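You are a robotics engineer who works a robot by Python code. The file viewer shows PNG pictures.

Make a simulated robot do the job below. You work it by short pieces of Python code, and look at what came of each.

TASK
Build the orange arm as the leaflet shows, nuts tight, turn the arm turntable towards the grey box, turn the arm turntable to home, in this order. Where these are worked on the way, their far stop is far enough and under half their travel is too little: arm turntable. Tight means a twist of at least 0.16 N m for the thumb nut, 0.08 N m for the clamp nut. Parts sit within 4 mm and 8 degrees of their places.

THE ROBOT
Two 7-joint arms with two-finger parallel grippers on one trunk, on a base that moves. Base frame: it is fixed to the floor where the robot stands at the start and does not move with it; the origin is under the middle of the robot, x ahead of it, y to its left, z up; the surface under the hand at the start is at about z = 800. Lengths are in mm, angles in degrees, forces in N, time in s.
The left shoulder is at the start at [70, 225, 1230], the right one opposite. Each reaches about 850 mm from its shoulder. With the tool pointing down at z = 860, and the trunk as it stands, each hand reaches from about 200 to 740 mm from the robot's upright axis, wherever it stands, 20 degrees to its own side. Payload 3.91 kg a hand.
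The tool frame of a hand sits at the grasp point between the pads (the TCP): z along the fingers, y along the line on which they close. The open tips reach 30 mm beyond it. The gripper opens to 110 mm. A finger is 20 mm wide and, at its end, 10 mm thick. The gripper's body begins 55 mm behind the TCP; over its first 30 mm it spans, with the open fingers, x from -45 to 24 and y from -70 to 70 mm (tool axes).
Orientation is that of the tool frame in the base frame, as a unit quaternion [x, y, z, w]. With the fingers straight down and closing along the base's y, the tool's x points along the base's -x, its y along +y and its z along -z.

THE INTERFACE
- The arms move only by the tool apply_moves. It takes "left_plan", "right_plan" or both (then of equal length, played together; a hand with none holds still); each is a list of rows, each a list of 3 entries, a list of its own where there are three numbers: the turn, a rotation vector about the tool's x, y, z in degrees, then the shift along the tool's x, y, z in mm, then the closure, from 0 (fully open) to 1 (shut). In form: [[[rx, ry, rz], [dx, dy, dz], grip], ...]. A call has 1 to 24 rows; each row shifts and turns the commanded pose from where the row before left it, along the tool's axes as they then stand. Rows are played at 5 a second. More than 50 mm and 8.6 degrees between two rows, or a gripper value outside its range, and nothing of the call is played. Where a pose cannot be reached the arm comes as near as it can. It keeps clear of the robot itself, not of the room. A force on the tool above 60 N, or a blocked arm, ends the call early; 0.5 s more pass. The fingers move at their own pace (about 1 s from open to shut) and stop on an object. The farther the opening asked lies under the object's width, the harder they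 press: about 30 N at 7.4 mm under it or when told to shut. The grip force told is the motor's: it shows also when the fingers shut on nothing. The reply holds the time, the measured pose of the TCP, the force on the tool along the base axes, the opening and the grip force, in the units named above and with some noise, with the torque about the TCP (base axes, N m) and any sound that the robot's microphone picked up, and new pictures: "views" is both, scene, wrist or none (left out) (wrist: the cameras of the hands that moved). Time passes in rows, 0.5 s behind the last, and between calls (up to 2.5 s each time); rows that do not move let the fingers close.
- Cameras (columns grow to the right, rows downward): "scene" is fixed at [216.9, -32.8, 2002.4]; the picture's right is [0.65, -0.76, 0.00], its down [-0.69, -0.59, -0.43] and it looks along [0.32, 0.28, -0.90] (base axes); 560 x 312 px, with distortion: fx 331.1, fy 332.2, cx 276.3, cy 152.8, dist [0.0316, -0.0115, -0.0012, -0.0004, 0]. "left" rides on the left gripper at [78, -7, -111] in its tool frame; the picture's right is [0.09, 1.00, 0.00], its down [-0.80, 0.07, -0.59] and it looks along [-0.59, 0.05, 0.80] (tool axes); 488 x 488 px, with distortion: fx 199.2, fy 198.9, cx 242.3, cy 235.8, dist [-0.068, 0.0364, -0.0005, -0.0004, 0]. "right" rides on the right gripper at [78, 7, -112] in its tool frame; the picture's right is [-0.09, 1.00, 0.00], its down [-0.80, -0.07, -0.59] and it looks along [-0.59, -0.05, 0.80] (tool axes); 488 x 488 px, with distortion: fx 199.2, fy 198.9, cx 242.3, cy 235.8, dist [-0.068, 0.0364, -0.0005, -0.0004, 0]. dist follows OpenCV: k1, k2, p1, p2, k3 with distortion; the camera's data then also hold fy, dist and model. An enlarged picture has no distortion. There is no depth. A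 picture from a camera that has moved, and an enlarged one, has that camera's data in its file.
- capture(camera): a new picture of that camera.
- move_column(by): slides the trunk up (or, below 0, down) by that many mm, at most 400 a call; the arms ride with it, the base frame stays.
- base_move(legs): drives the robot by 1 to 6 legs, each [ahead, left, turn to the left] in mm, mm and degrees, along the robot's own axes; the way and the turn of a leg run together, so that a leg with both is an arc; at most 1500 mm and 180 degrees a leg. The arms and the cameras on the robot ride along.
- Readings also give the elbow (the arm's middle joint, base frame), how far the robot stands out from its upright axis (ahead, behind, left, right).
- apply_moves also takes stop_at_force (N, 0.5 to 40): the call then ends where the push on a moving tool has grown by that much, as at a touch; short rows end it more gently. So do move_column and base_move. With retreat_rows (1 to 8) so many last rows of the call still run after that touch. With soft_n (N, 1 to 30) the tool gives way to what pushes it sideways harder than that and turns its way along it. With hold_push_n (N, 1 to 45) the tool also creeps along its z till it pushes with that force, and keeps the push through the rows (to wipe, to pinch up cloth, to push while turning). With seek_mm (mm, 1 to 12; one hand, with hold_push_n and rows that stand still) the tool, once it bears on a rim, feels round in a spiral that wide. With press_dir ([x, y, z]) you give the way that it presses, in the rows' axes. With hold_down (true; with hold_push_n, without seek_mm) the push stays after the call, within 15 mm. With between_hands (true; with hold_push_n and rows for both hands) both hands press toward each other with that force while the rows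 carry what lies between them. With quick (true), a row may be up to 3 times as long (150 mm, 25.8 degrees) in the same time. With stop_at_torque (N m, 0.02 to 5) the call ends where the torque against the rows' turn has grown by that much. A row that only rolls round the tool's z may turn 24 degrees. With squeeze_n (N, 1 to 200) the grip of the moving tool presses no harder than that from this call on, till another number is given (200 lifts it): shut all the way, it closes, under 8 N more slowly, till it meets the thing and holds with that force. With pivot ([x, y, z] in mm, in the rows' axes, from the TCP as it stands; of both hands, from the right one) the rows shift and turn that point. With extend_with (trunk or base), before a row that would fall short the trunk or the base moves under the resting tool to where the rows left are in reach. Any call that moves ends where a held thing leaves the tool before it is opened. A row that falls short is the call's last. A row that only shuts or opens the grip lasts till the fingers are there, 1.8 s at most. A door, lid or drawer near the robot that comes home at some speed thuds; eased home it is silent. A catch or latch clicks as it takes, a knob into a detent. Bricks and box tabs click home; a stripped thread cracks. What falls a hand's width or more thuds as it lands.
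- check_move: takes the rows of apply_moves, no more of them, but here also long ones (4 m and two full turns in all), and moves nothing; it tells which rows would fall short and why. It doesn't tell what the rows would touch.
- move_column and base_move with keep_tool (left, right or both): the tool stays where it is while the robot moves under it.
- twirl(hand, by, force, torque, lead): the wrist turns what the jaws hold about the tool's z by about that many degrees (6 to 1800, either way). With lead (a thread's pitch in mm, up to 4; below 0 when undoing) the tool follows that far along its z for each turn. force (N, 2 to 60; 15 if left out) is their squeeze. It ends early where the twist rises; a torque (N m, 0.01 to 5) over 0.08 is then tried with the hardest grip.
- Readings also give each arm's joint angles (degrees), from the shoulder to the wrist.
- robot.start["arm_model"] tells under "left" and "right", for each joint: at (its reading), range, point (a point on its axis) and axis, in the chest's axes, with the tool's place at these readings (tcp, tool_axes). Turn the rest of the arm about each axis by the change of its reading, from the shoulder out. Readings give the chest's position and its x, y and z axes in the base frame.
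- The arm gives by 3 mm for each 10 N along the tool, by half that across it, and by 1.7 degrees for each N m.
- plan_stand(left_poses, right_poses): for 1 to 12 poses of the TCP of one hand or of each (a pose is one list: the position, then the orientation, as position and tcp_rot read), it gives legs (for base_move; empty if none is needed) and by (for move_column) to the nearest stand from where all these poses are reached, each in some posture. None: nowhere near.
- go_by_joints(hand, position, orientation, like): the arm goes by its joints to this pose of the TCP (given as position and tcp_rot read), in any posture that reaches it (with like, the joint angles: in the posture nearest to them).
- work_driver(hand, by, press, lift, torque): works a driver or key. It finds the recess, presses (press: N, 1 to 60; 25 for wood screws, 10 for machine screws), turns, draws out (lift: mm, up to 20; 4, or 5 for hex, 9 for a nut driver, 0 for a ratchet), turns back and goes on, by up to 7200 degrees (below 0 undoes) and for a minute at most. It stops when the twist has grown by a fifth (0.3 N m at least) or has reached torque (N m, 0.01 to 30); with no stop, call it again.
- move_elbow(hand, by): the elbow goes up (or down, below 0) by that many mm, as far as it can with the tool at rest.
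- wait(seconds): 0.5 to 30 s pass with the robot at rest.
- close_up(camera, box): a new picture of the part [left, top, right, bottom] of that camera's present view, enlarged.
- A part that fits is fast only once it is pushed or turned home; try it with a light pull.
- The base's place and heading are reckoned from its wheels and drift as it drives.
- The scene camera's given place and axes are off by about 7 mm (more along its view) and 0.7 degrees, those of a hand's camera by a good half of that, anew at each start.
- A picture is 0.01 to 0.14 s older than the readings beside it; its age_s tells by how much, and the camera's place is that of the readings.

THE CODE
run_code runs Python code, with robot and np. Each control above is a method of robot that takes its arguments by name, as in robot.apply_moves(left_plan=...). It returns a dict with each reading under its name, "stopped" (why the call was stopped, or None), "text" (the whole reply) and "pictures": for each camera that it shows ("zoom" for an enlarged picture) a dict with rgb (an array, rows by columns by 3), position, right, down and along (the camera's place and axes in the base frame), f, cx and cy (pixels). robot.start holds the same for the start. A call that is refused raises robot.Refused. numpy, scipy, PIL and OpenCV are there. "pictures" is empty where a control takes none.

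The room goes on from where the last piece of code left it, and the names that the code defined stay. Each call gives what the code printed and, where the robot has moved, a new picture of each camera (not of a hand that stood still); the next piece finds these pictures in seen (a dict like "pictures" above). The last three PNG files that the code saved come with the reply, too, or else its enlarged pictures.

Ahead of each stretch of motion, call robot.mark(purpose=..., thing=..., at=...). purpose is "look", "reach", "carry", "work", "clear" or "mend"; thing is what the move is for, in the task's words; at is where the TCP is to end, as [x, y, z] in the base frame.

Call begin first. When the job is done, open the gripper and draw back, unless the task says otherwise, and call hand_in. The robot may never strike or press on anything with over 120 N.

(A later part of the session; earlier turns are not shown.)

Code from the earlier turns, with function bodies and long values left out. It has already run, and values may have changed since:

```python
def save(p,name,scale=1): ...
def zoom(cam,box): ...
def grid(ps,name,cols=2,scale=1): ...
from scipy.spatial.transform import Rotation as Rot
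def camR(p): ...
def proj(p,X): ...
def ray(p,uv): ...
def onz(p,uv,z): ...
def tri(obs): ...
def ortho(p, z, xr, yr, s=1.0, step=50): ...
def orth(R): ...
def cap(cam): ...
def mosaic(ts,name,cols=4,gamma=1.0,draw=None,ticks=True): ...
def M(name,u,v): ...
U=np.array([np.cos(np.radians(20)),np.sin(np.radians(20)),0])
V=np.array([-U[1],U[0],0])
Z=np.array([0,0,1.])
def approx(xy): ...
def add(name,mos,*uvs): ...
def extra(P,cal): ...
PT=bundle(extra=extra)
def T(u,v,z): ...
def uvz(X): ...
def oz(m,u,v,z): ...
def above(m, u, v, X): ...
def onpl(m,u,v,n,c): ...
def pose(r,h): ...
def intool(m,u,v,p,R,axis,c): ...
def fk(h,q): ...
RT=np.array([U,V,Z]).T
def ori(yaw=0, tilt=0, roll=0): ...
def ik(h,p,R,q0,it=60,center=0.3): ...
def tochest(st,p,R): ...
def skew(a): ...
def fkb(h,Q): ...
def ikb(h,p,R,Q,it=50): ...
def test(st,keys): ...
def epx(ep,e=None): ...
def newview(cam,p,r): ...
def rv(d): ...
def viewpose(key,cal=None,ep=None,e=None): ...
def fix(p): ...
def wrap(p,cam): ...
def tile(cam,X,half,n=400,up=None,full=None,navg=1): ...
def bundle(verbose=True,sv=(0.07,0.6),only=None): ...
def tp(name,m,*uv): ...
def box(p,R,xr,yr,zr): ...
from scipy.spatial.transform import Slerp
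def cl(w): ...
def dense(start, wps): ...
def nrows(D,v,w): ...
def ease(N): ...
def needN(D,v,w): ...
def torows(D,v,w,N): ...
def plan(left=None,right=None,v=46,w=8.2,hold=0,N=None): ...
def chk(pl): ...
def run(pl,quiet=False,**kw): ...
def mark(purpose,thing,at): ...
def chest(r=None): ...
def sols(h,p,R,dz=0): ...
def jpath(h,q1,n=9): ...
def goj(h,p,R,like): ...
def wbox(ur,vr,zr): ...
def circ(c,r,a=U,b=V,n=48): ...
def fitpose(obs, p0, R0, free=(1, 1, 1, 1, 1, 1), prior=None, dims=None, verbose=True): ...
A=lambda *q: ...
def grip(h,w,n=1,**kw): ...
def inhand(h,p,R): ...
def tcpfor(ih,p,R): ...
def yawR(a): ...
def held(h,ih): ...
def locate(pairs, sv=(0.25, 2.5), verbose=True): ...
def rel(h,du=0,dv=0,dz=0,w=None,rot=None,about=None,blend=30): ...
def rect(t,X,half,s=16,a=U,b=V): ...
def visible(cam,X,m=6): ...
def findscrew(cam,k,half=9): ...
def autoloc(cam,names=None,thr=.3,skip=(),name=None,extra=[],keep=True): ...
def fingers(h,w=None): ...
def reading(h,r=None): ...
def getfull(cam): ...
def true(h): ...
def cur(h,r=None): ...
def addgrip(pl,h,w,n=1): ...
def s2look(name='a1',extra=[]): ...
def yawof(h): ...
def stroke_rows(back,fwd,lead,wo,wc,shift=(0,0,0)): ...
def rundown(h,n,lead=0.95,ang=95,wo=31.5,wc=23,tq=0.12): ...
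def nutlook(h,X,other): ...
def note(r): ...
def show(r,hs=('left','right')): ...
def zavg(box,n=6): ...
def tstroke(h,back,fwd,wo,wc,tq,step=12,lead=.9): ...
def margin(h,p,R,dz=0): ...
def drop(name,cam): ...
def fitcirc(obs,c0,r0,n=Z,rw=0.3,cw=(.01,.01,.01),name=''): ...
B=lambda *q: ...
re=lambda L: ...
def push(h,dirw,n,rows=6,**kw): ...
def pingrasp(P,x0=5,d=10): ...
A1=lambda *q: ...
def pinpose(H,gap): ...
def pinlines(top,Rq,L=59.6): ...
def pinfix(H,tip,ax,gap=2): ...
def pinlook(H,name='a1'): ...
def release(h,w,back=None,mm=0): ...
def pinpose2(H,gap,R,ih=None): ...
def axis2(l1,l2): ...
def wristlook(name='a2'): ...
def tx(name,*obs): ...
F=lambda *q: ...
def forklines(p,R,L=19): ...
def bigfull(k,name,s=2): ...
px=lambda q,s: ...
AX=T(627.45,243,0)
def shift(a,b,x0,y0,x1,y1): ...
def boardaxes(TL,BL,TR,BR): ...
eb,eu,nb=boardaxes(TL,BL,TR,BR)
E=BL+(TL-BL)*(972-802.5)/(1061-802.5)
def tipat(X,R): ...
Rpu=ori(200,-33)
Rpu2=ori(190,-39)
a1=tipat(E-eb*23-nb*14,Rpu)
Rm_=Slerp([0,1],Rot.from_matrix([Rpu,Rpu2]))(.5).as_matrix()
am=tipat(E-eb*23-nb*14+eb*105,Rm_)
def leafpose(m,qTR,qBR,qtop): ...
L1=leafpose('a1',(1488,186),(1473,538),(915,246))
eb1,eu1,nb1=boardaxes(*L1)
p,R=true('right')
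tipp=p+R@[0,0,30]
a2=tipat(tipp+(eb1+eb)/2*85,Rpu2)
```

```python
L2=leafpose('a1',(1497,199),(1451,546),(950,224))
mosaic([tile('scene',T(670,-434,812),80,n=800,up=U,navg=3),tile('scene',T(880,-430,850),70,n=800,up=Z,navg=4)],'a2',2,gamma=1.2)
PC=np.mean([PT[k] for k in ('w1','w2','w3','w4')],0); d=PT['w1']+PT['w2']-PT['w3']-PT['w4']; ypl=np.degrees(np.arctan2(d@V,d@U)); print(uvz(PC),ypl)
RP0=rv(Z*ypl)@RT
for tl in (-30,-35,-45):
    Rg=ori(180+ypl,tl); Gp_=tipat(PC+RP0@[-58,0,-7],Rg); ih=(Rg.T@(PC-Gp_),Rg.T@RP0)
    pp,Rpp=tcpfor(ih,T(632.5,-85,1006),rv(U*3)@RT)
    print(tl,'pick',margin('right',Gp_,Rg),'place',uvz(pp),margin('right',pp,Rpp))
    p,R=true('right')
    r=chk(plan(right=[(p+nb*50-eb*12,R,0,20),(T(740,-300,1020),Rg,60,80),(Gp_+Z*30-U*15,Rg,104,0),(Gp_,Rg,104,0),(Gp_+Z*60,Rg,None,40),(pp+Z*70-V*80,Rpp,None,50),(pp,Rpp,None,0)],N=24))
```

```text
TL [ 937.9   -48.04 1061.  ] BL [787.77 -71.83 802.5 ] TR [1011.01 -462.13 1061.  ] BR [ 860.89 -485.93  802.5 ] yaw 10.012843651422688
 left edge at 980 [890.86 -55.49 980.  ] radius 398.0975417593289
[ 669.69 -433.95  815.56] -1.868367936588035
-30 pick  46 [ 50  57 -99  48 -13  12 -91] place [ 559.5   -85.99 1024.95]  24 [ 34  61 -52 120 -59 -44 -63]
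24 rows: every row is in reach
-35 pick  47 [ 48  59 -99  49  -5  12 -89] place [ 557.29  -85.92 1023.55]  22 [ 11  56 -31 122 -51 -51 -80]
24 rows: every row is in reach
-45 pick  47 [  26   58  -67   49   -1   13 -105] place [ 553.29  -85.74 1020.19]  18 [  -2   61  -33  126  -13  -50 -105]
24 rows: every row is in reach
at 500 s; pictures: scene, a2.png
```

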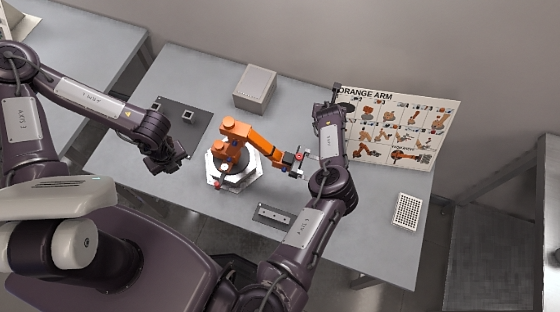

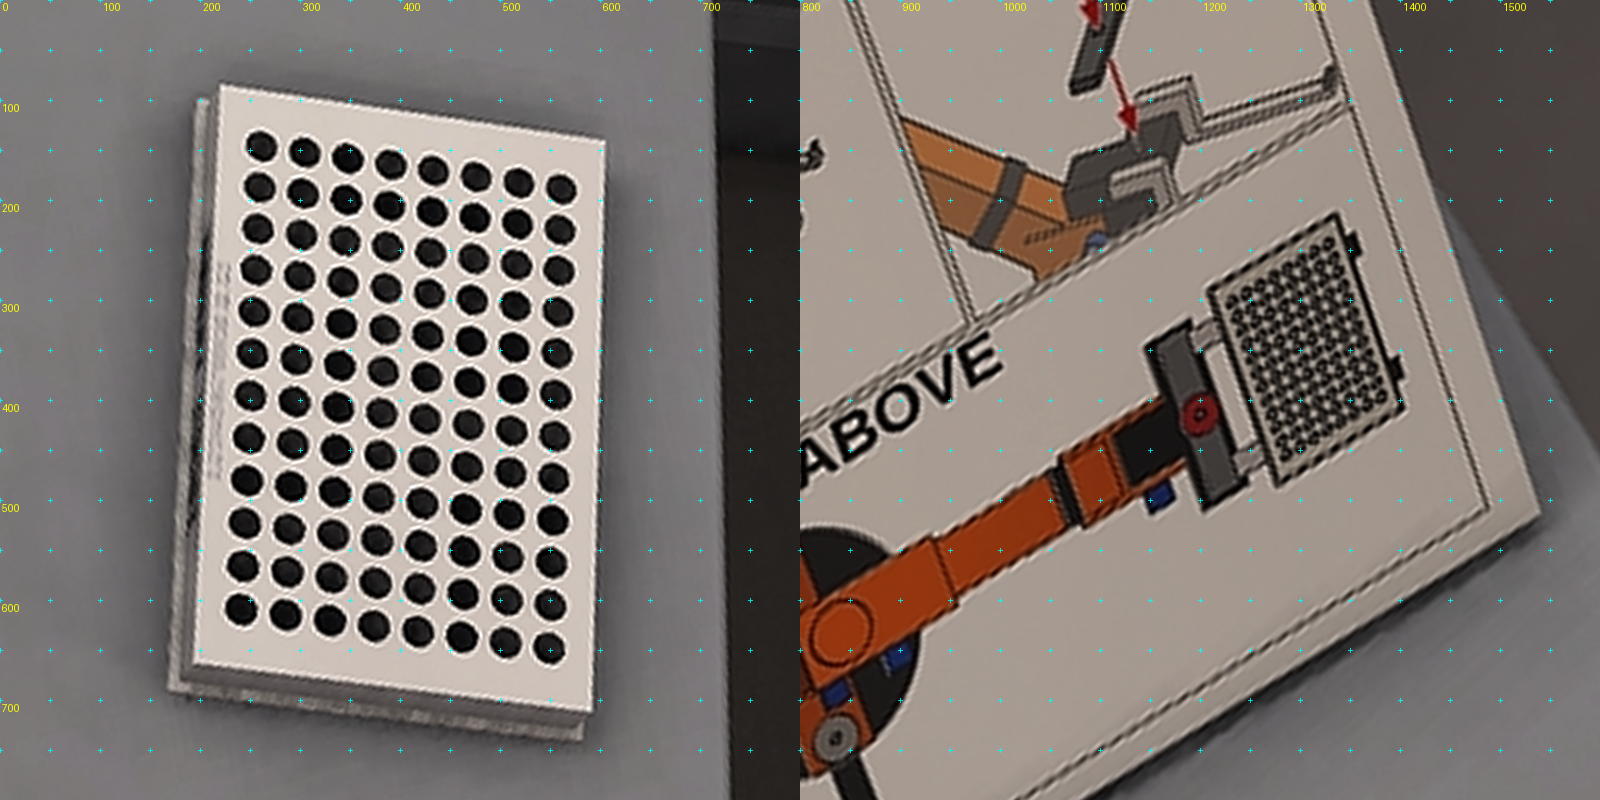

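```python
cs=[oz('a2',*q,815.6) for q in [(221,84),(605,141),(591,711),(194,662)]]; PC=np.mean(cs,0)
print([ (RP0.T@(q-PC)).round(1) for q in cs],uvz(PC)); print('flange',[(RP0.T@(oz('a2',*q,803.5)-PC)).round(1) for q in [(198,98),(168,686),(583,735)]])
Rg=ori(180+ypl,-35); Gp_=tipat(PC+RP0@[-57.5,0,-7],Rg)
p,R=true('right')
Rw=[(p+nb*50-eb*10,R,0,20),(T(730,-290,1030),Rg,50,90),(Gp_+Z*70-U*5,Rg,104,35),(Gp_+Z*22-U*10,Rg,104,0)]
pl=plan(right=Rw,v=42); r=chk(pl)
if 'would fall short' not in r['text']:
    mark('reach','well plate',Gp_)
    r=run(pl)
    mosaic([tile('right',PC-U*20,75,n=800,up=U),tile('scene',T(632,-70,1010),85,n=800,up=U,navg=3)],'a1',2,gamma=.9,draw=cs+fingers('right'))
```

```text
[array([61.8, 40.4,  0. ]), array([ 61.3, -40.6,   0. ]), array([-61.7, -40.3,   0. ]), array([-61.5,  40.5,   0. ])] [ 669.67 -434.    815.6 ]
flange [array([ 63.6,  42.2, -12.1]), array([-62.8,  42.7, -12.1]), array([-62.6, -42.4, -12.1])]
16 rows: every row is in reach
t 504.0 right uvz [ 585.64 -432.    856.19] z [ 0.57 -0.02 -0.82] x [ 0.82 -0.03  0.57] w 103.0 gf 0.1 F [0.89 0.1  0.3 ] M [ 0.    0.   -0.02] q [  61   62 -121   58    3    9  -79]
at 504 s; pictures: scene, right, a1.png
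```

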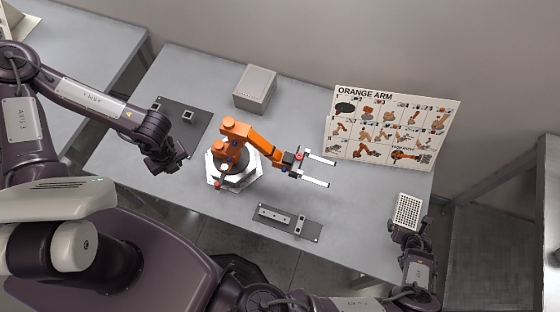

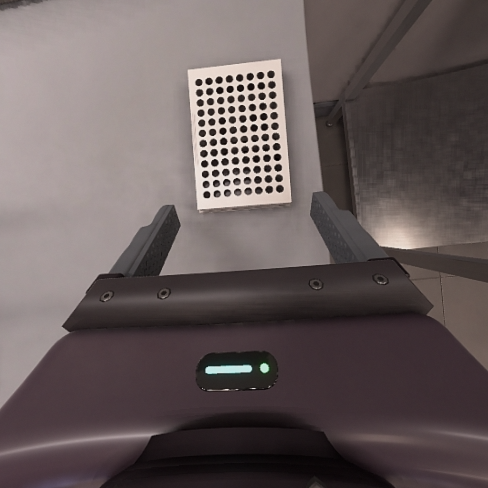

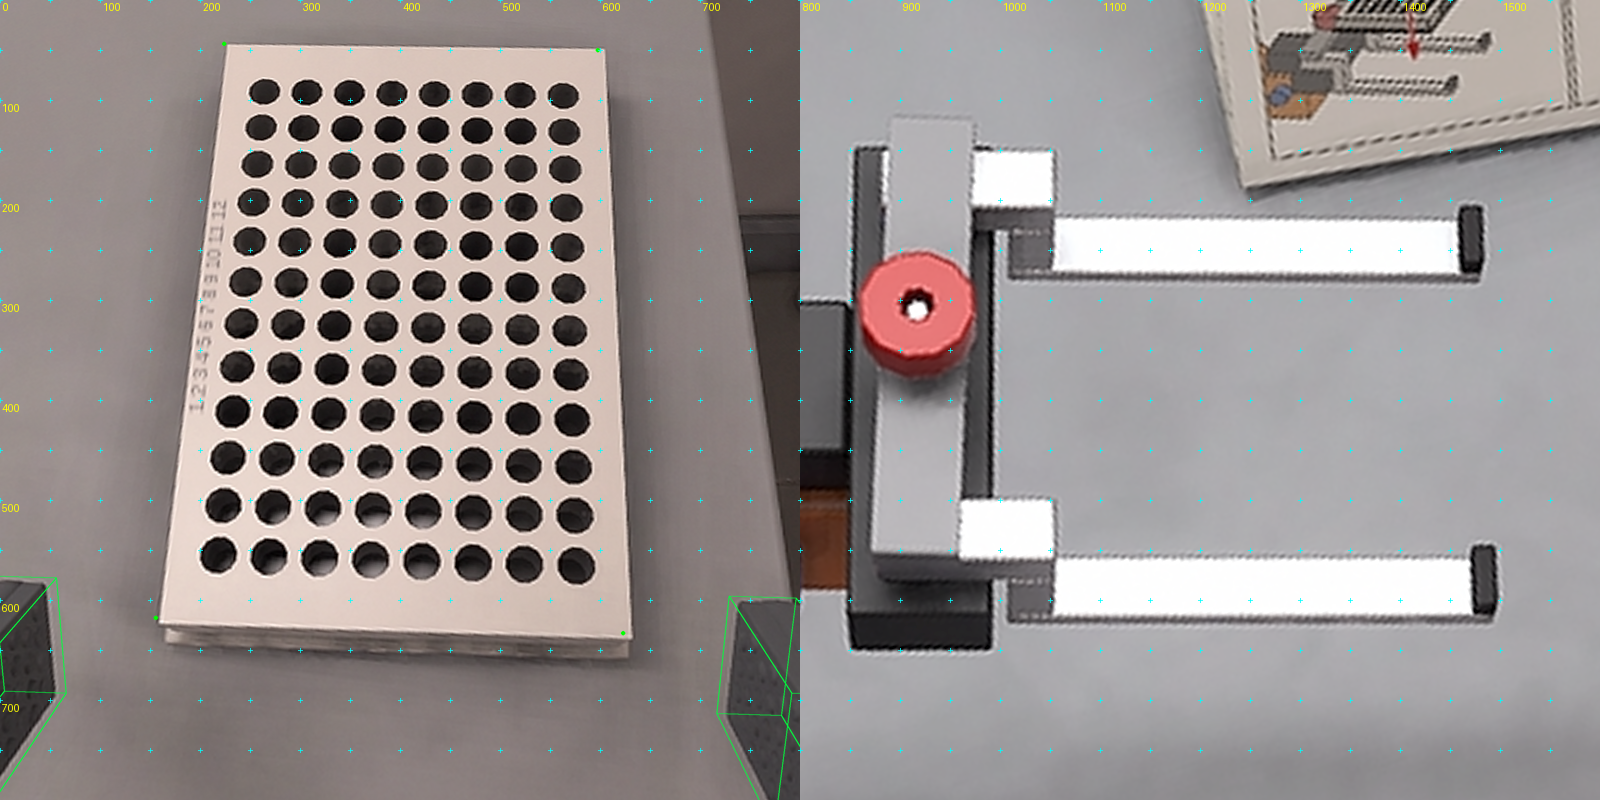

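```python
obP=[((61.6,40.45,0),A(226,44)),((61.6,-40.45,0),A(604,49)),((-61.6,-40.45,0),A(633,639)),((-61.6,40.45,0),A(159,624))]
pP_,RP_,_=fitpose(obP,PC,RP0,free=(1,1,1,0,0,1))
FK={k:oz('a1',*q[:2],q[2]) for k,q in dict(fu=(1053,243,1004),fh=(1458,246,998),nu=(1055,585,1004),nh=(1470,586,998),nut=(918,305,1061)).items()}
for k in FK: print(k,uvz(FK[k]))
yg=np.degrees(np.arctan2(RP_[:,0]@V,RP_[:,0]@U)); Rg=ori(180+yg,-35); Gp_=tipat(pP_+RP_@[-57.3,0,-6.6],Rg)
r=run(plan(right=[(Gp_+Z*8-U*2,Rg,100,4),(Gp_,Rg,94,0)],v=7),stop_at_force=5,quiet=True)
if not r['stopped']: r=grip('right',0)
else: show(r,['right'])
mosaic([tile('right',PC-U*20,75,n=800,up=U)],'a1',1,gamma=.9,draw=[pP_+RP_@m for m,_ in obP])
```

```text
pose [ 668.35 -435.12  817.16] ypr [-1.88  0.    0.  ] dims [] res [0.13 0.13 0.09 0.1 ]
fu [ 672.15  -38.02 1004.  ]
fh [ 672.96 -125.88  998.  ]
nu [ 592.39  -39.36 1004.  ]
nh [ 593.44 -126.8   998.  ]
nut [ 631.41  -14.26 1061.  ]
t 507.1 right uvz [ 594.16 -432.85  834.79] z [ 0.57 -0.02 -0.82] x [ 0.82 -0.03  0.57] w 80.1 gf 30.2 F [-0.08  0.14  0.19] M [-0.03 -0.03  0.02] q [  57   57 -119   50    4   12  -76]
at 507 s; pictures: scene, right, a1.png
```

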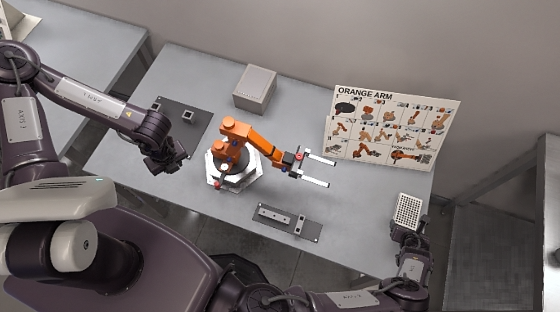

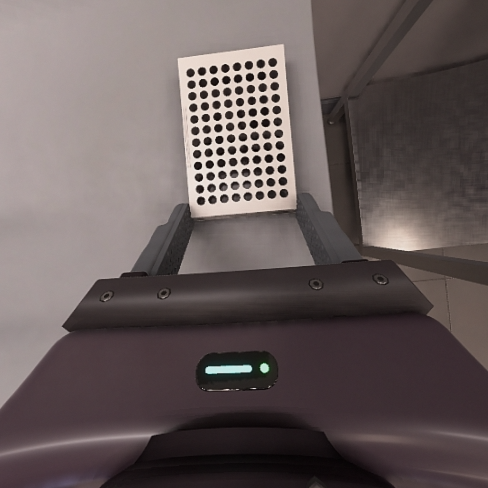

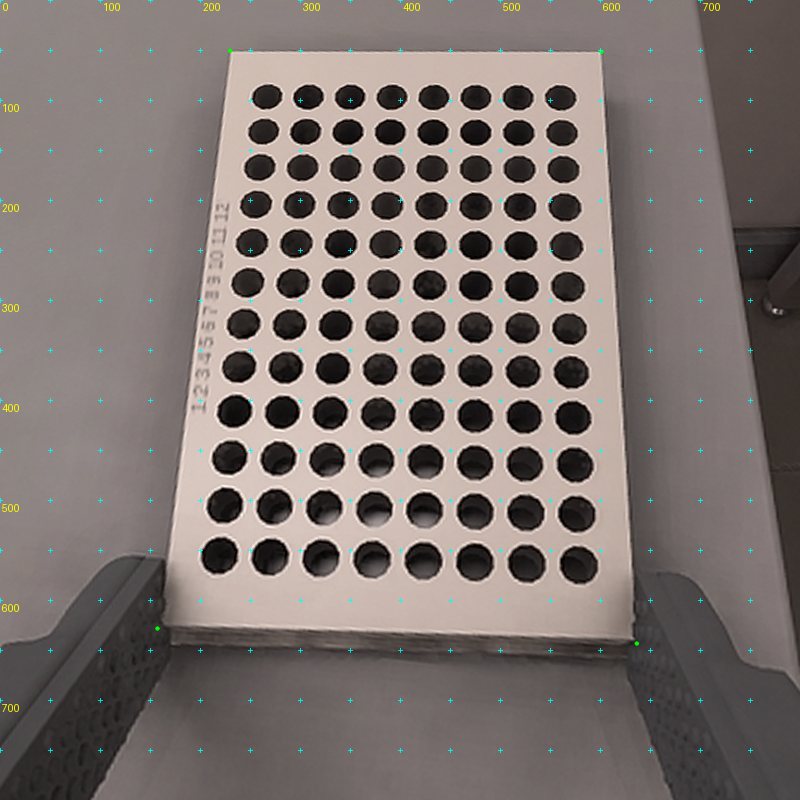

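```python
WELLS=lambda m,qs:[((x,y,0),M(m,*q)) for (x,y),q in zip([(49.5,31.5),(49.5,-31.5),(-49.5,-31.5),(-49.5,31.5)],qs)]
pP_,RP_,_=fitpose(WELLS('a1',[(267,97),(560,98),(579,565),(220,555)])+[((61.6,40.45,0),A(231,52)),((61.6,-40.45,0),A(601,53))],pP_,RP_)
IHP=inhand('right',pP_,RP_); print(IHP[0])
mark('carry','well plate',T(557,-86,1024))
r=run(plan(right=[rel('right',0,4,28)],v=9))
pq,Rq=held('right',IHP)
WL=[np.array(w) for w in [(49.5,31.5,0),(49.5,-31.5,0),(-49.5,-31.5,0),(-49.5,31.5,0),(61.6,40.45,0),(61.6,-40.45,0)]]
mosaic([tile('right',pq-U*20,75,n=800,up=U)],'a1',1,gamma=.9,draw=[pq+Rq@w for w in WL])
```

```text
pose [ 669.08 -435.29  815.88] ypr [-1.81  0.04  0.04] dims [] res [0.04 0.1  0.01 0.09 0.13 0.21]
[50.7  -0.32 58.36]
t 508.3 right uvz [ 593.03 -427.75  861.99] z [ 0.57 -0.02 -0.82] x [ 0.82 -0.03  0.57] w 80.1 gf 30.5 F [-0.62  0.33 -0.5 ] M [ 0.01  0.02 -0.02] q [  62   62 -120   58    0    9  -79]
at 508 s; pictures: scene, right, a1.png
```

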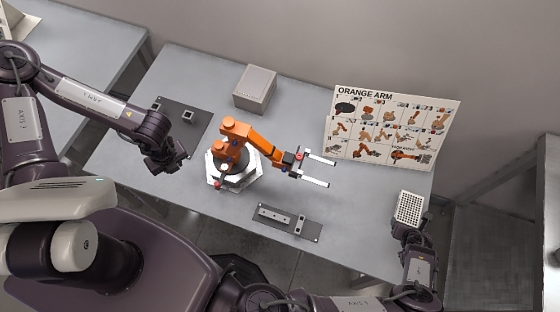

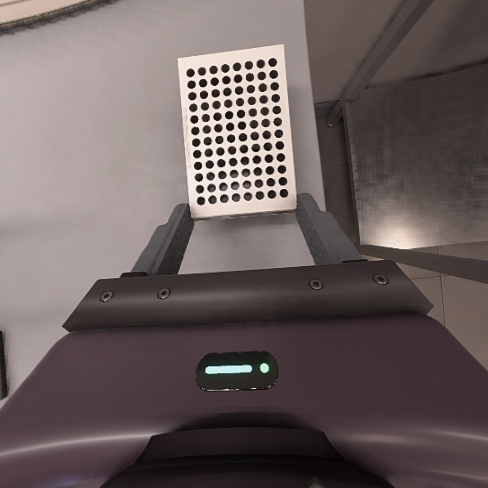

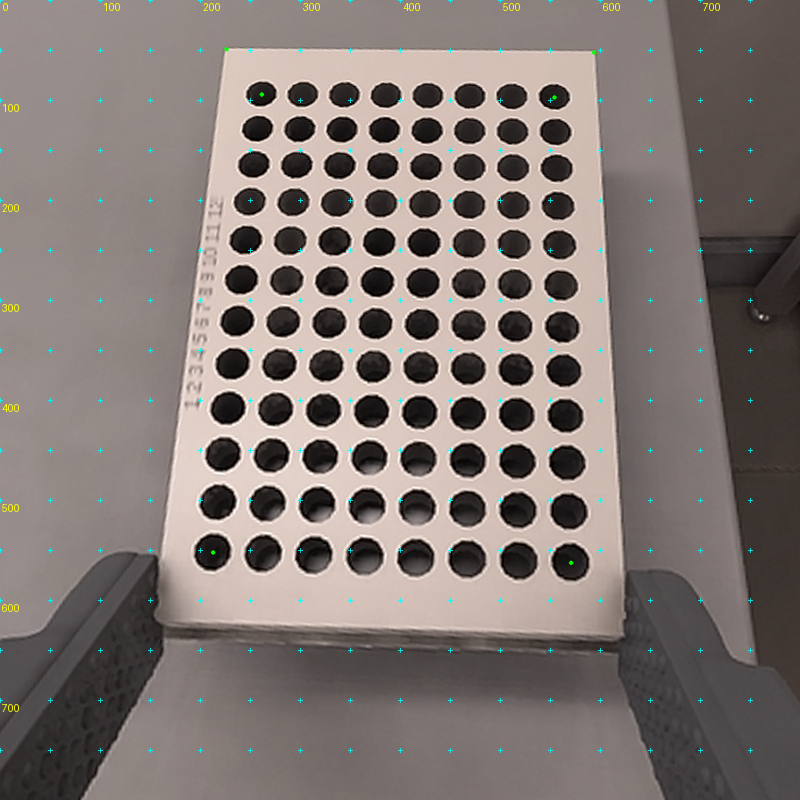

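```python
RPt=rv(Z*.8)@rv(U*3.2)@RT
pp,Rpp=tcpfor(IHP,T(632.7,-89,1031),RPt); print(uvz(pp))
p,R=true('right')
Rw=[(T(575,-370,1000),R,None,80),(pp+Z*32-V*110,Rpp,None,60),(pp+Z*10-V*12,Rpp,None,10),(pp,Rpp,None,0)]
pl=plan(right=Rw,v=30); r=chk(pl)
if 'would fall short' not in r['text']:
    r=run(pl)
    autoloc('right',thr=.6)
    pq,Rq=held('right',IHP); print(uvz(pq),Rot.from_matrix(RT.T@Rq).as_euler('ZYX',degrees=True))
    mosaic([tile('right',T(625,-75,1015),85,n=800,up=U),tile('scene',T(632,-75,1015),85,n=800,up=U,navg=3)],'a1',2,gamma=.9,draw=[pq+Rq@w for w in WL]+list(FK.values()))
```

```text
[ 557.74  -91.02 1049.83]
17 rows: every row is in reach
t 512.7 right uvz [ 555.66  -91.48 1047.74] z [ 0.58  0.05 -0.82] x [ 0.82 -0.03  0.58] w 80.1 gf 30.3 F [ 0.18 -0.38 -0.5 ] M [-0.01  0.04 -0.02] q [  84   68 -109  126  -40  -39  -54]
  h1 score 0.74 [-0.77 -1.93] 
  h2 score 0.07 [-5.07 -5.27] no
  h3 score 0.01 [ 2.82 -4.69] no
  h4 score 0.01 [-2.6  -4.67] no
  h5 score 0.18 [-4.19  5.97] no
  rs2 score 0.64 [-1.55 -3.84] 
view shift uvz [ 0.21 -0.35  1.1 ] rot [ 0.13 -0.04 -0.09] res [0.02 0.02]
[ 631.06  -89.67 1030.52] [ 0.67 -0.36  3.21]
at 513 s; pictures: scene, right, a1.png
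```

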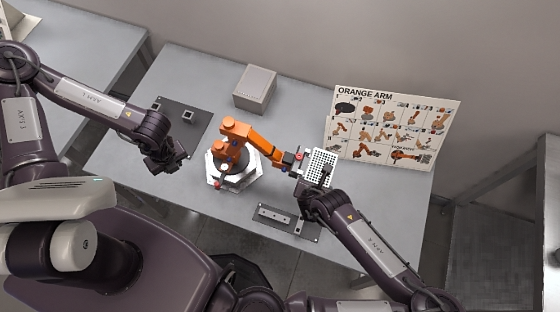

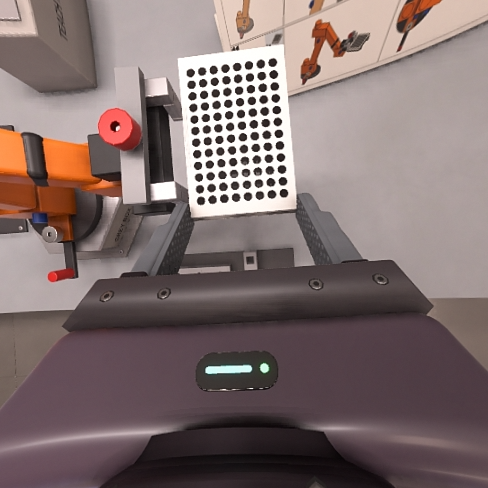

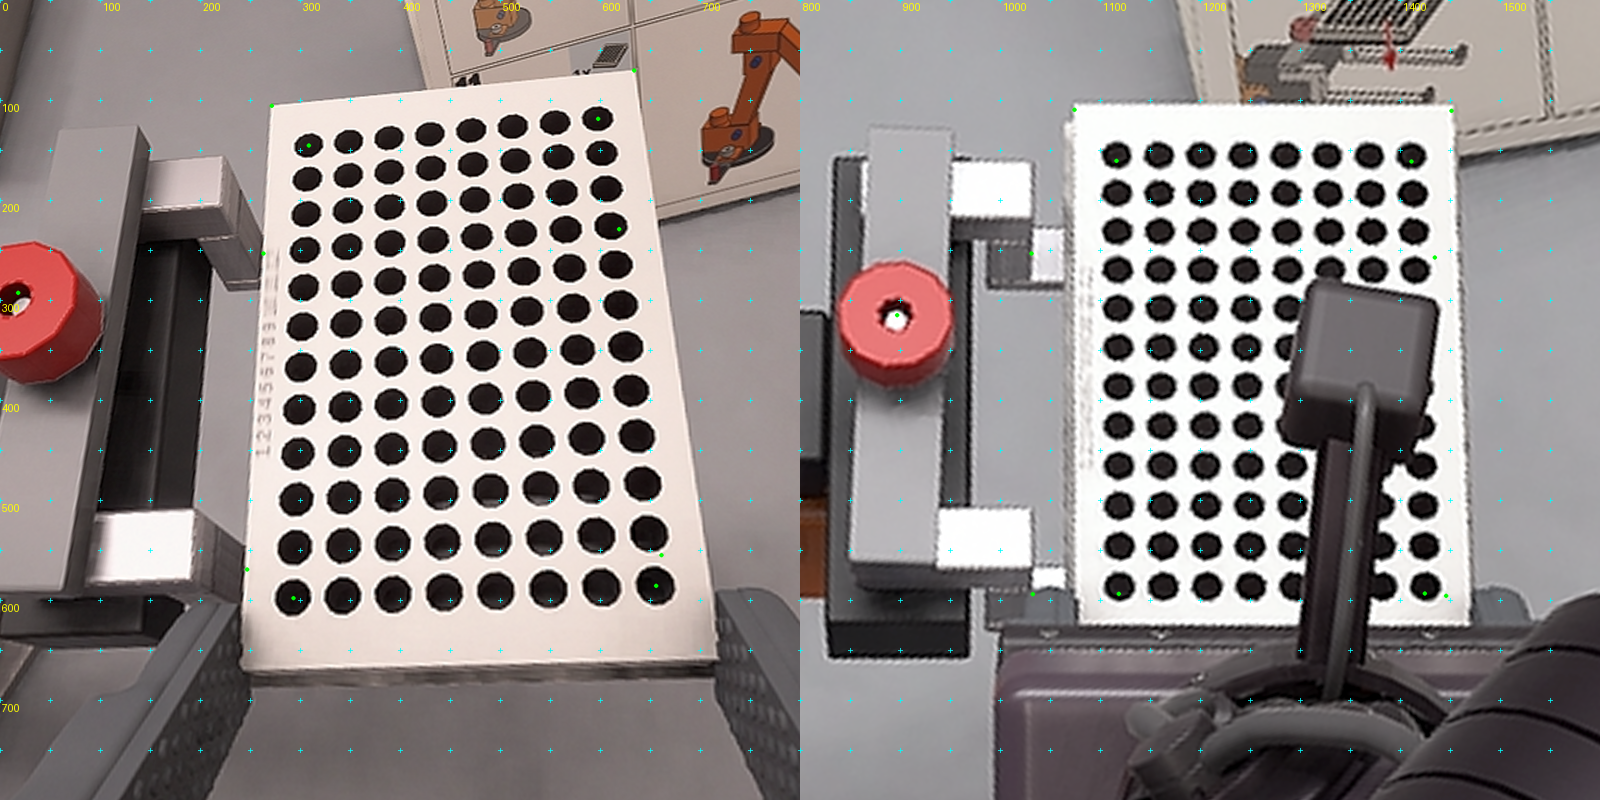

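```python
w_=[tp('well','a1',a,b) for a,b in [((309,146),(1116,155)),((598,119),(1411,155)),((293,598),(1118,586))]]
print('model',[uvz(pq+Rq@w) for w in (WL[0],WL[1],WL[3])])
dl=np.mean([a-(pq+Rq@w) for a,w in zip(w_,(WL[0],WL[1],WL[3]))],0); print('offset',uvz(dl))
fb=[tp(n,'a1',a,b) for n,a,b in [('far +u',(224,156),(1032,163)),('far -u',(227,207),(1032,218)),('near +u',(192,510),(1032,508)),('near -u',(191,580),(1033,567))]]
ub=tp('far upright foot','a1',(257,282),(1031,282))
Rq_=Rq; c=pq+dl
for q in fb+[ub]: print((Rq.T@(q-c)).round(1))
print('hooks in plate frame',[(Rq.T@(FK[k]-c)).round(1) for k in ('fu','fh','nu','nh')])
mosaic([tile('right',ub,20,n=600,up=U,navg=2),tile('scene',ub,20,n=600,up=U,navg=4)],'a2',2,gamma=.8,draw=[ub])
```

```text
well                   [ 682.51  -57.22 1029.88] [0.42, 0.42]
well                   [ 684.58 -120.9  1024.53] [0.22, 0.22]
well                   [ 581.13  -59.22 1034.75] [0.64, 0.64]
model [array([ 680.18,  -57.65, 1032.61]), array([ 680.93, -120.54, 1029.08]), array([ 581.19,  -58.8 , 1031.97])]
offset [ 1.98 -0.12 -1.5 ]
far +u                 [ 677.81  -39.63 1035.7 ] [0.49, 0.49]
far -u                 [ 666.72  -39.71 1032.07] [0.31, 0.31]
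near +u                [ 596.45  -41.43 1039.93] [0.56, 0.56]
near -u                [ 584.11  -41.76 1038.4 ] [0.49, 0.49]
far upright foot       [ 663.44  -37.94 1006.07] [0.77, 0.77]
[45.4 49.9  3.6]
[34.3 49.8  0. ]
[-35.9  49.3   8.4]
[-48.3  49.1   6.9]
[ 30.9  50.1 -26. ]
hooks in plate frame [array([ 39.6,  49.8, -28.1]), array([ 39.3, -38.3, -29.2]), array([-40.2,  49.4, -27.6]), array([-40.2, -38.2, -28.7])]
at 513 s; pictures: a2.png
```

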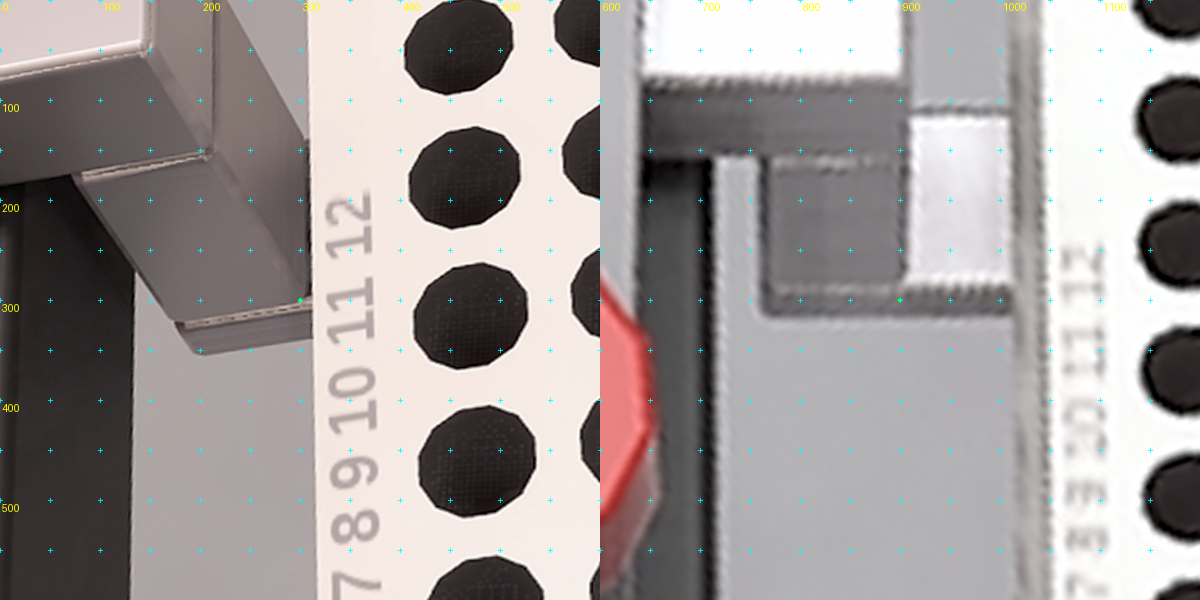

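```python
p,R=true('right'); dR=rv(Z*.3); pr0=pq+dR@(p-pq); R1=dR@R
w1=(pr0+Rq@[-.6,5.9,-4],R1,None,2); w2=(pr0+Rq@[-.6,5.9,-17],R1,None,0)
r=run(plan(right=[w1,w2],v=2),stop_at_force=2.5)
pq,Rq=held('right',IHP); print(uvz(pq))
mosaic([tile('right',T(625,-80,1010),85,n=800,up=U),tile('scene',T(632,-80,1010),85,n=800,up=U,navg=3)],'a1',2,gamma=.9)
```

```text
t 515.5 right uvz [ 555.01  -85.93 1033.14] z [ 0.58  0.06 -0.81] x [ 0.81 -0.02  0.58] w 80.1 gf 30.2 F [-0.38 -0.18  0.5 ] M [ 0.06 -0.03  0.02] q [  82   67 -110  125  -35  -40  -57]
[ 630.16  -83.52 1015.14]
at 515 s; pictures: scene, right, a1.png
```

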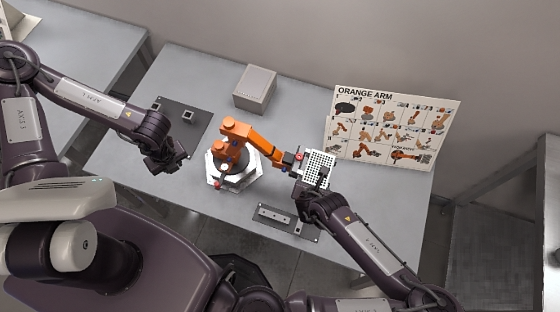

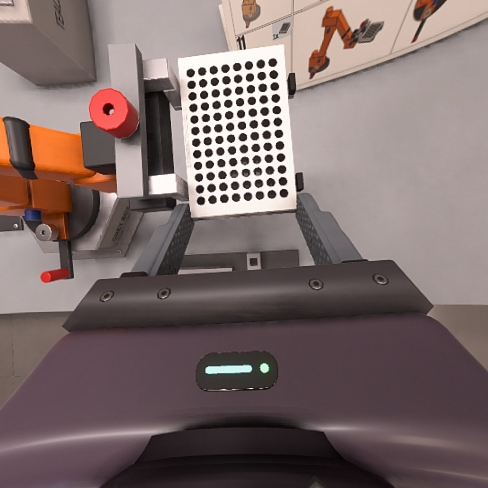

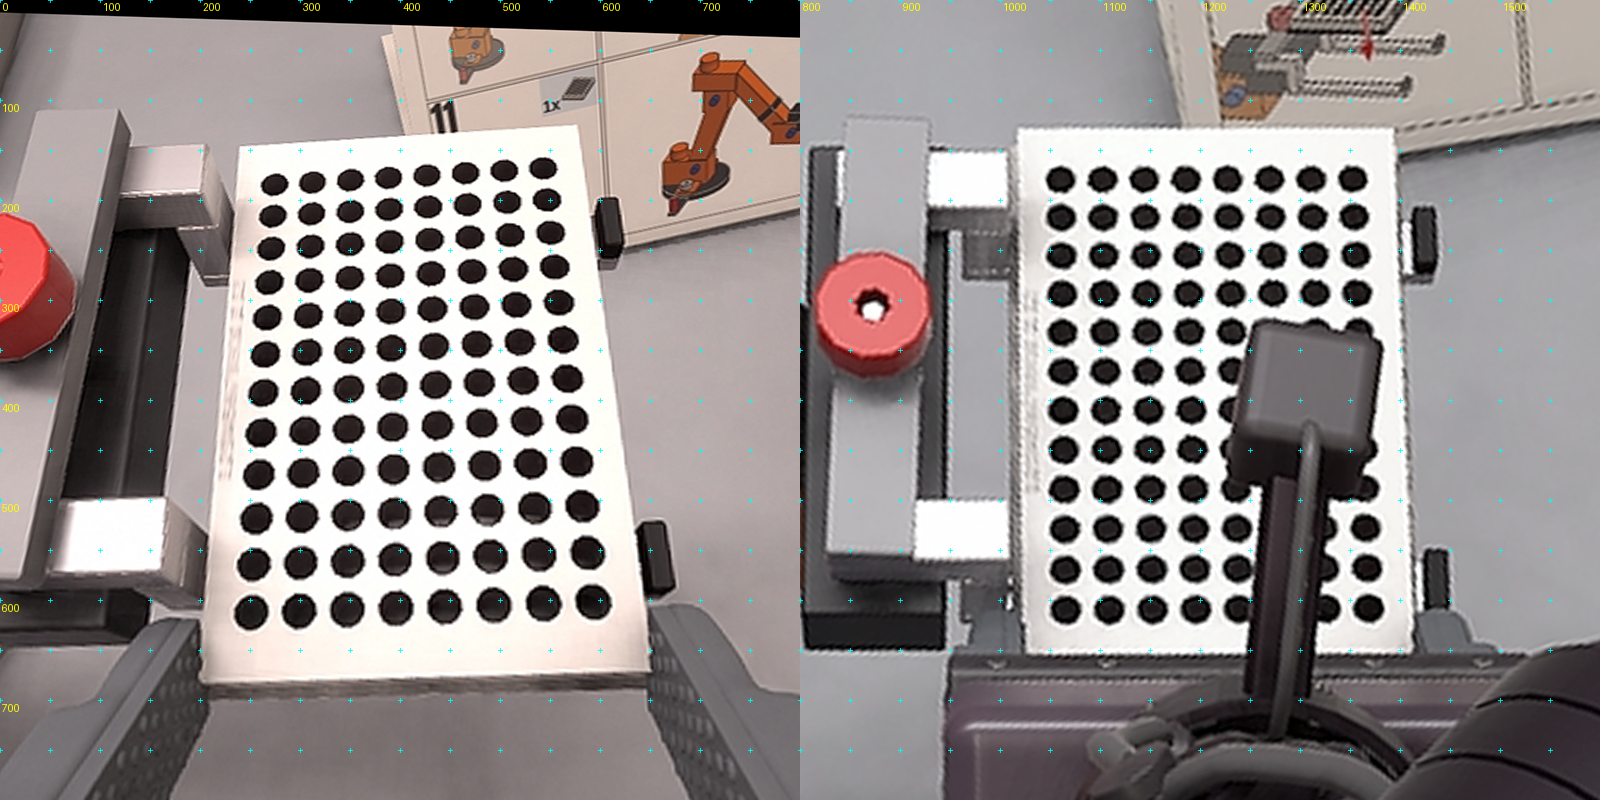

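```python
p,R=true('right')
mark('clear','well plate',p-R[:,2]*45)
r=release('right',87)
mosaic([tile('scene',T(632,-80,1010),85,n=800,up=U,navg=3)],'a2',1,gamma=.9)
r=run(plan(right=[(p-U*12+Z*4,R,87,6),(p-U*40+Z*35-V*4,R,87,0)],v=12),stop_at_force=4)
mosaic([tile('right',T(625,-80,1010),85,n=800,up=U),tile('scene',T(632,-80,1010),85,n=800,up=U,navg=3)],'a1',2,gamma=.9)
```

```text
t 516.3 right uvz [ 556.33  -84.92 1033.44] z [ 0.58  0.06 -0.81] x [ 0.81 -0.02  0.58] w 86.8 gf 0.1 F [ 0.01 -0.16  0.29] M [-0.02 -0.03 -0.02] q [  82   67 -110  125  -35  -40  -57]
t 519.0 right uvz [ 514.29  -88.85 1067.95] z [ 0.58  0.05 -0.81] x [ 0.81 -0.02  0.58] w 86.8 gf 0.1 F [-0.42 -0.27  0.1 ] M [0.02 0.   0.04] q [  84   75 -108  136  -43  -42  -52]
at 519 s; pictures: scene, right, a2.png, a1.png
```

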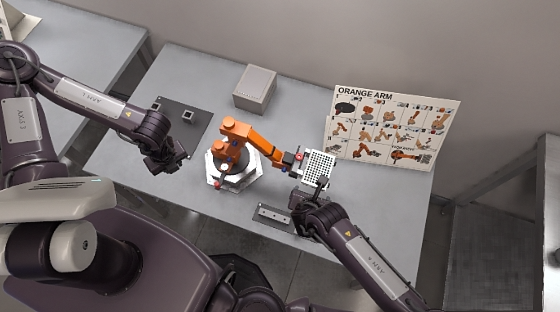

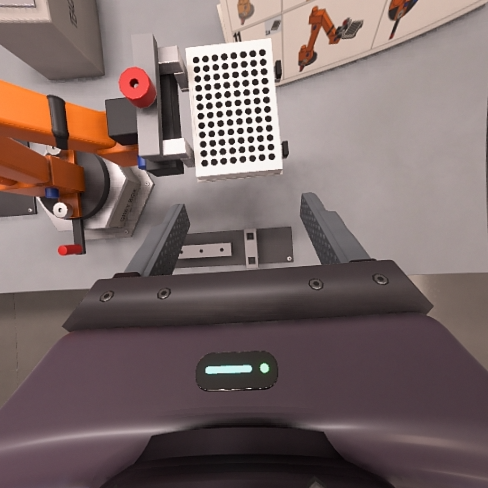

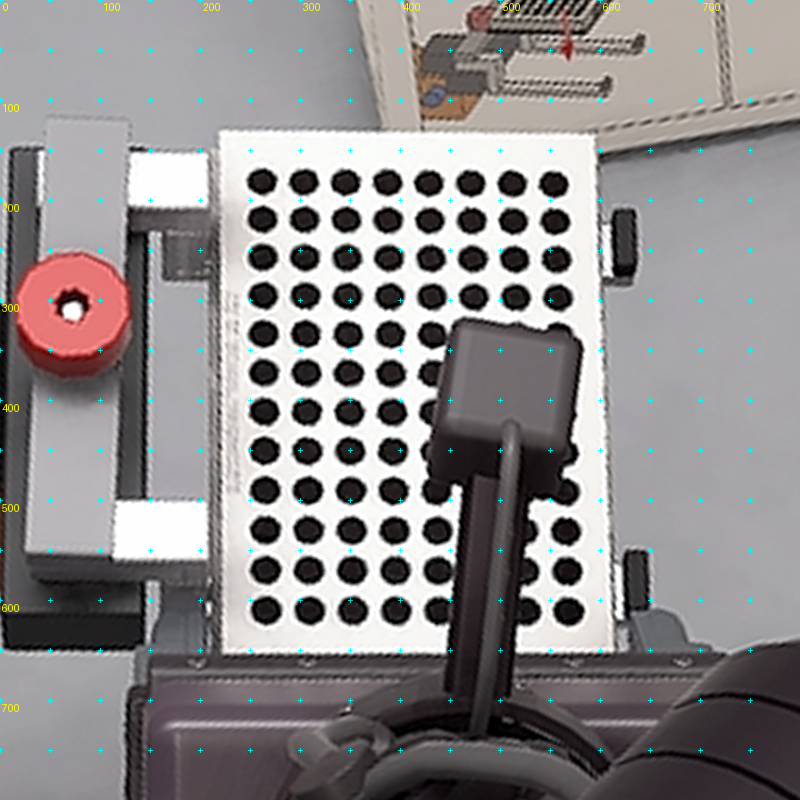

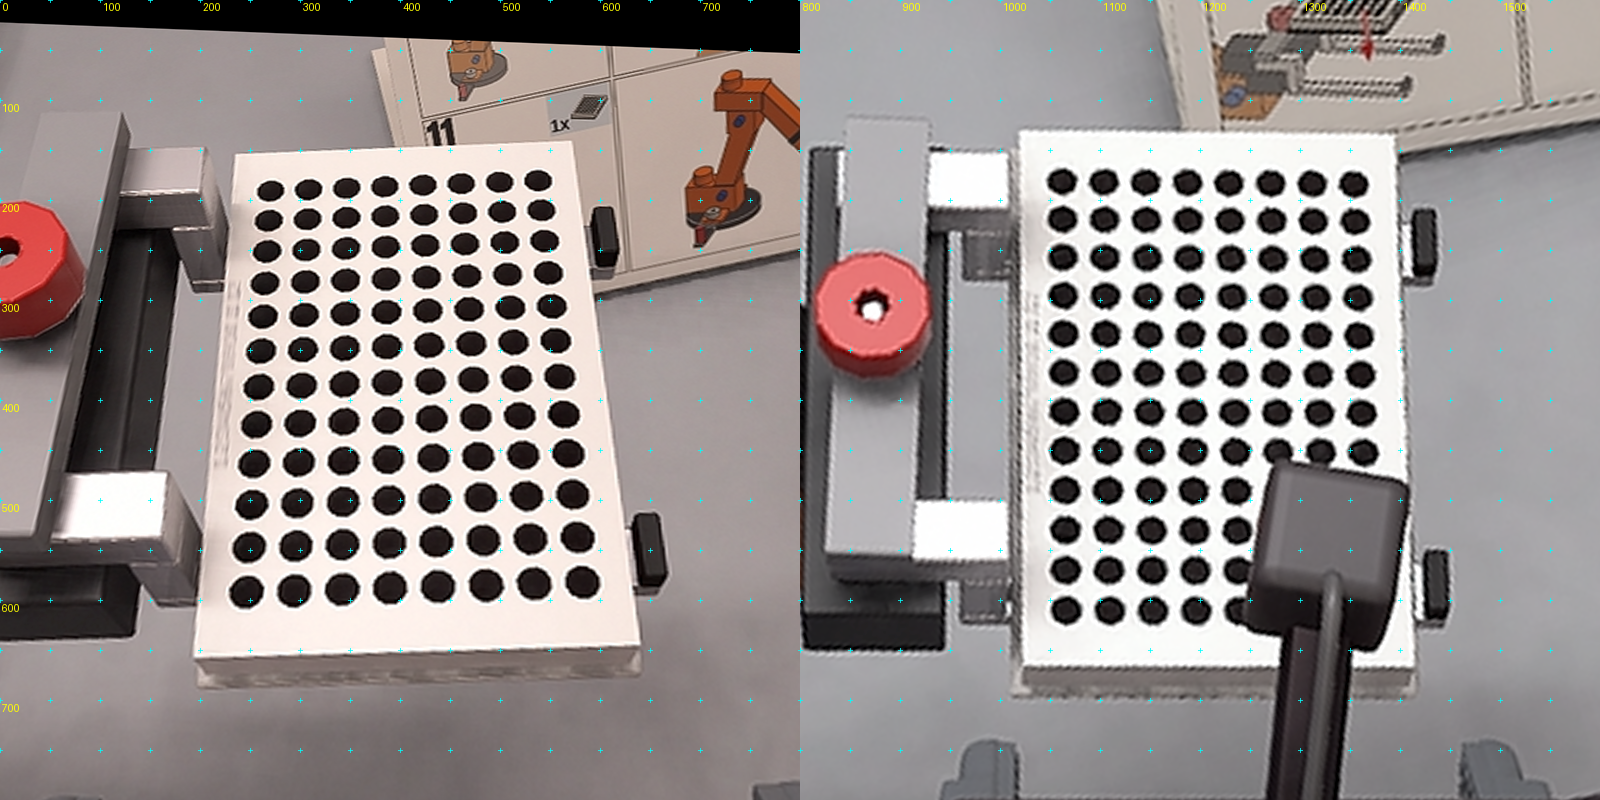

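```python
pq,Rq,_=fitpose(WELLS('a1',[(270,190),(538,180),(582,581),(246,592)])+[((61.6,40.45,0),A(235,155)),((61.6,-40.45,0),A(572,142)),((-61.6,40.45,0),A(194,657)),((-61.6,-40.45,0),A(640,643))],pq,Rq)
nz=Rq[:,2]
def inplate(q,zz): return (Rq.T@(onpl('a1',*q,nz,(pq+nz*zz)@nz)-pq)).round(1)
print('hook tops',[inplate(q,-10.5) for q in [(591,208),(595,255),(634,514),(640,576)]])
print('blocks',[inplate(q,16.5) for q in [(204,148),(205,190),(165,472),(163,537)]])
autoloc('left',thr=.6)
mosaic([tile('right',T(610,60,1000),70,n=533,up=Z),tile('right',T(610,230,900),80,n=533,up=Z),tile('left',T(625,243,900),70,n=533,up=Z),
        tile('scene',T(625,210,1100),60,n=533,up=Z,navg=2),tile('scene',T(600,243,900),80,n=533,up=Z,navg=2),tile('left',T(620,210,1070),70,n=533,up=Z)],'a2',3,gamma=.7)
```

```text
pose [ 630.9   -82.4  1014.87] ypr [ 1.01 -0.    4.31] dims [] res [0.22 0.12 0.2  0.09 0.23 0.36 0.15 0.15]
hook tops [array([ 49.5, -45.2, -10.5]), array([ 35.1, -44.6, -10.5]), array([-31.6, -45. , -10.5]), array([-44.8, -44.4, -10.5])]
blocks [array([47.9, 43.8, 16.5]), array([35.6, 42.6, 16.5]), array([-32.2,  44.7,  16.5]), array([-45.1,  43.8,  16.5])]
  h1 score 1.10 [ 2.22 -0.81] 
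  h2 score 0.18 [-6.09  3.72] no
  h3 score 0.04 [ 6.33 -7.72] no
  h4 score 0.75 [ 2.86 -0.46] 
  h5 score 0.91 [ 2.23 -0.28] 
  h6 score 0.79 [ 1.89 -0.74] 
  rs2 score 0.67 [ 1.92 -0.21] 
view shift uvz [-0.5   0.64 -0.83] rot [-0.02  0.18 -0.12] res [0.08 0.06 0.08 0.11 0.03]
at 519 s; pictures: a2.png
```

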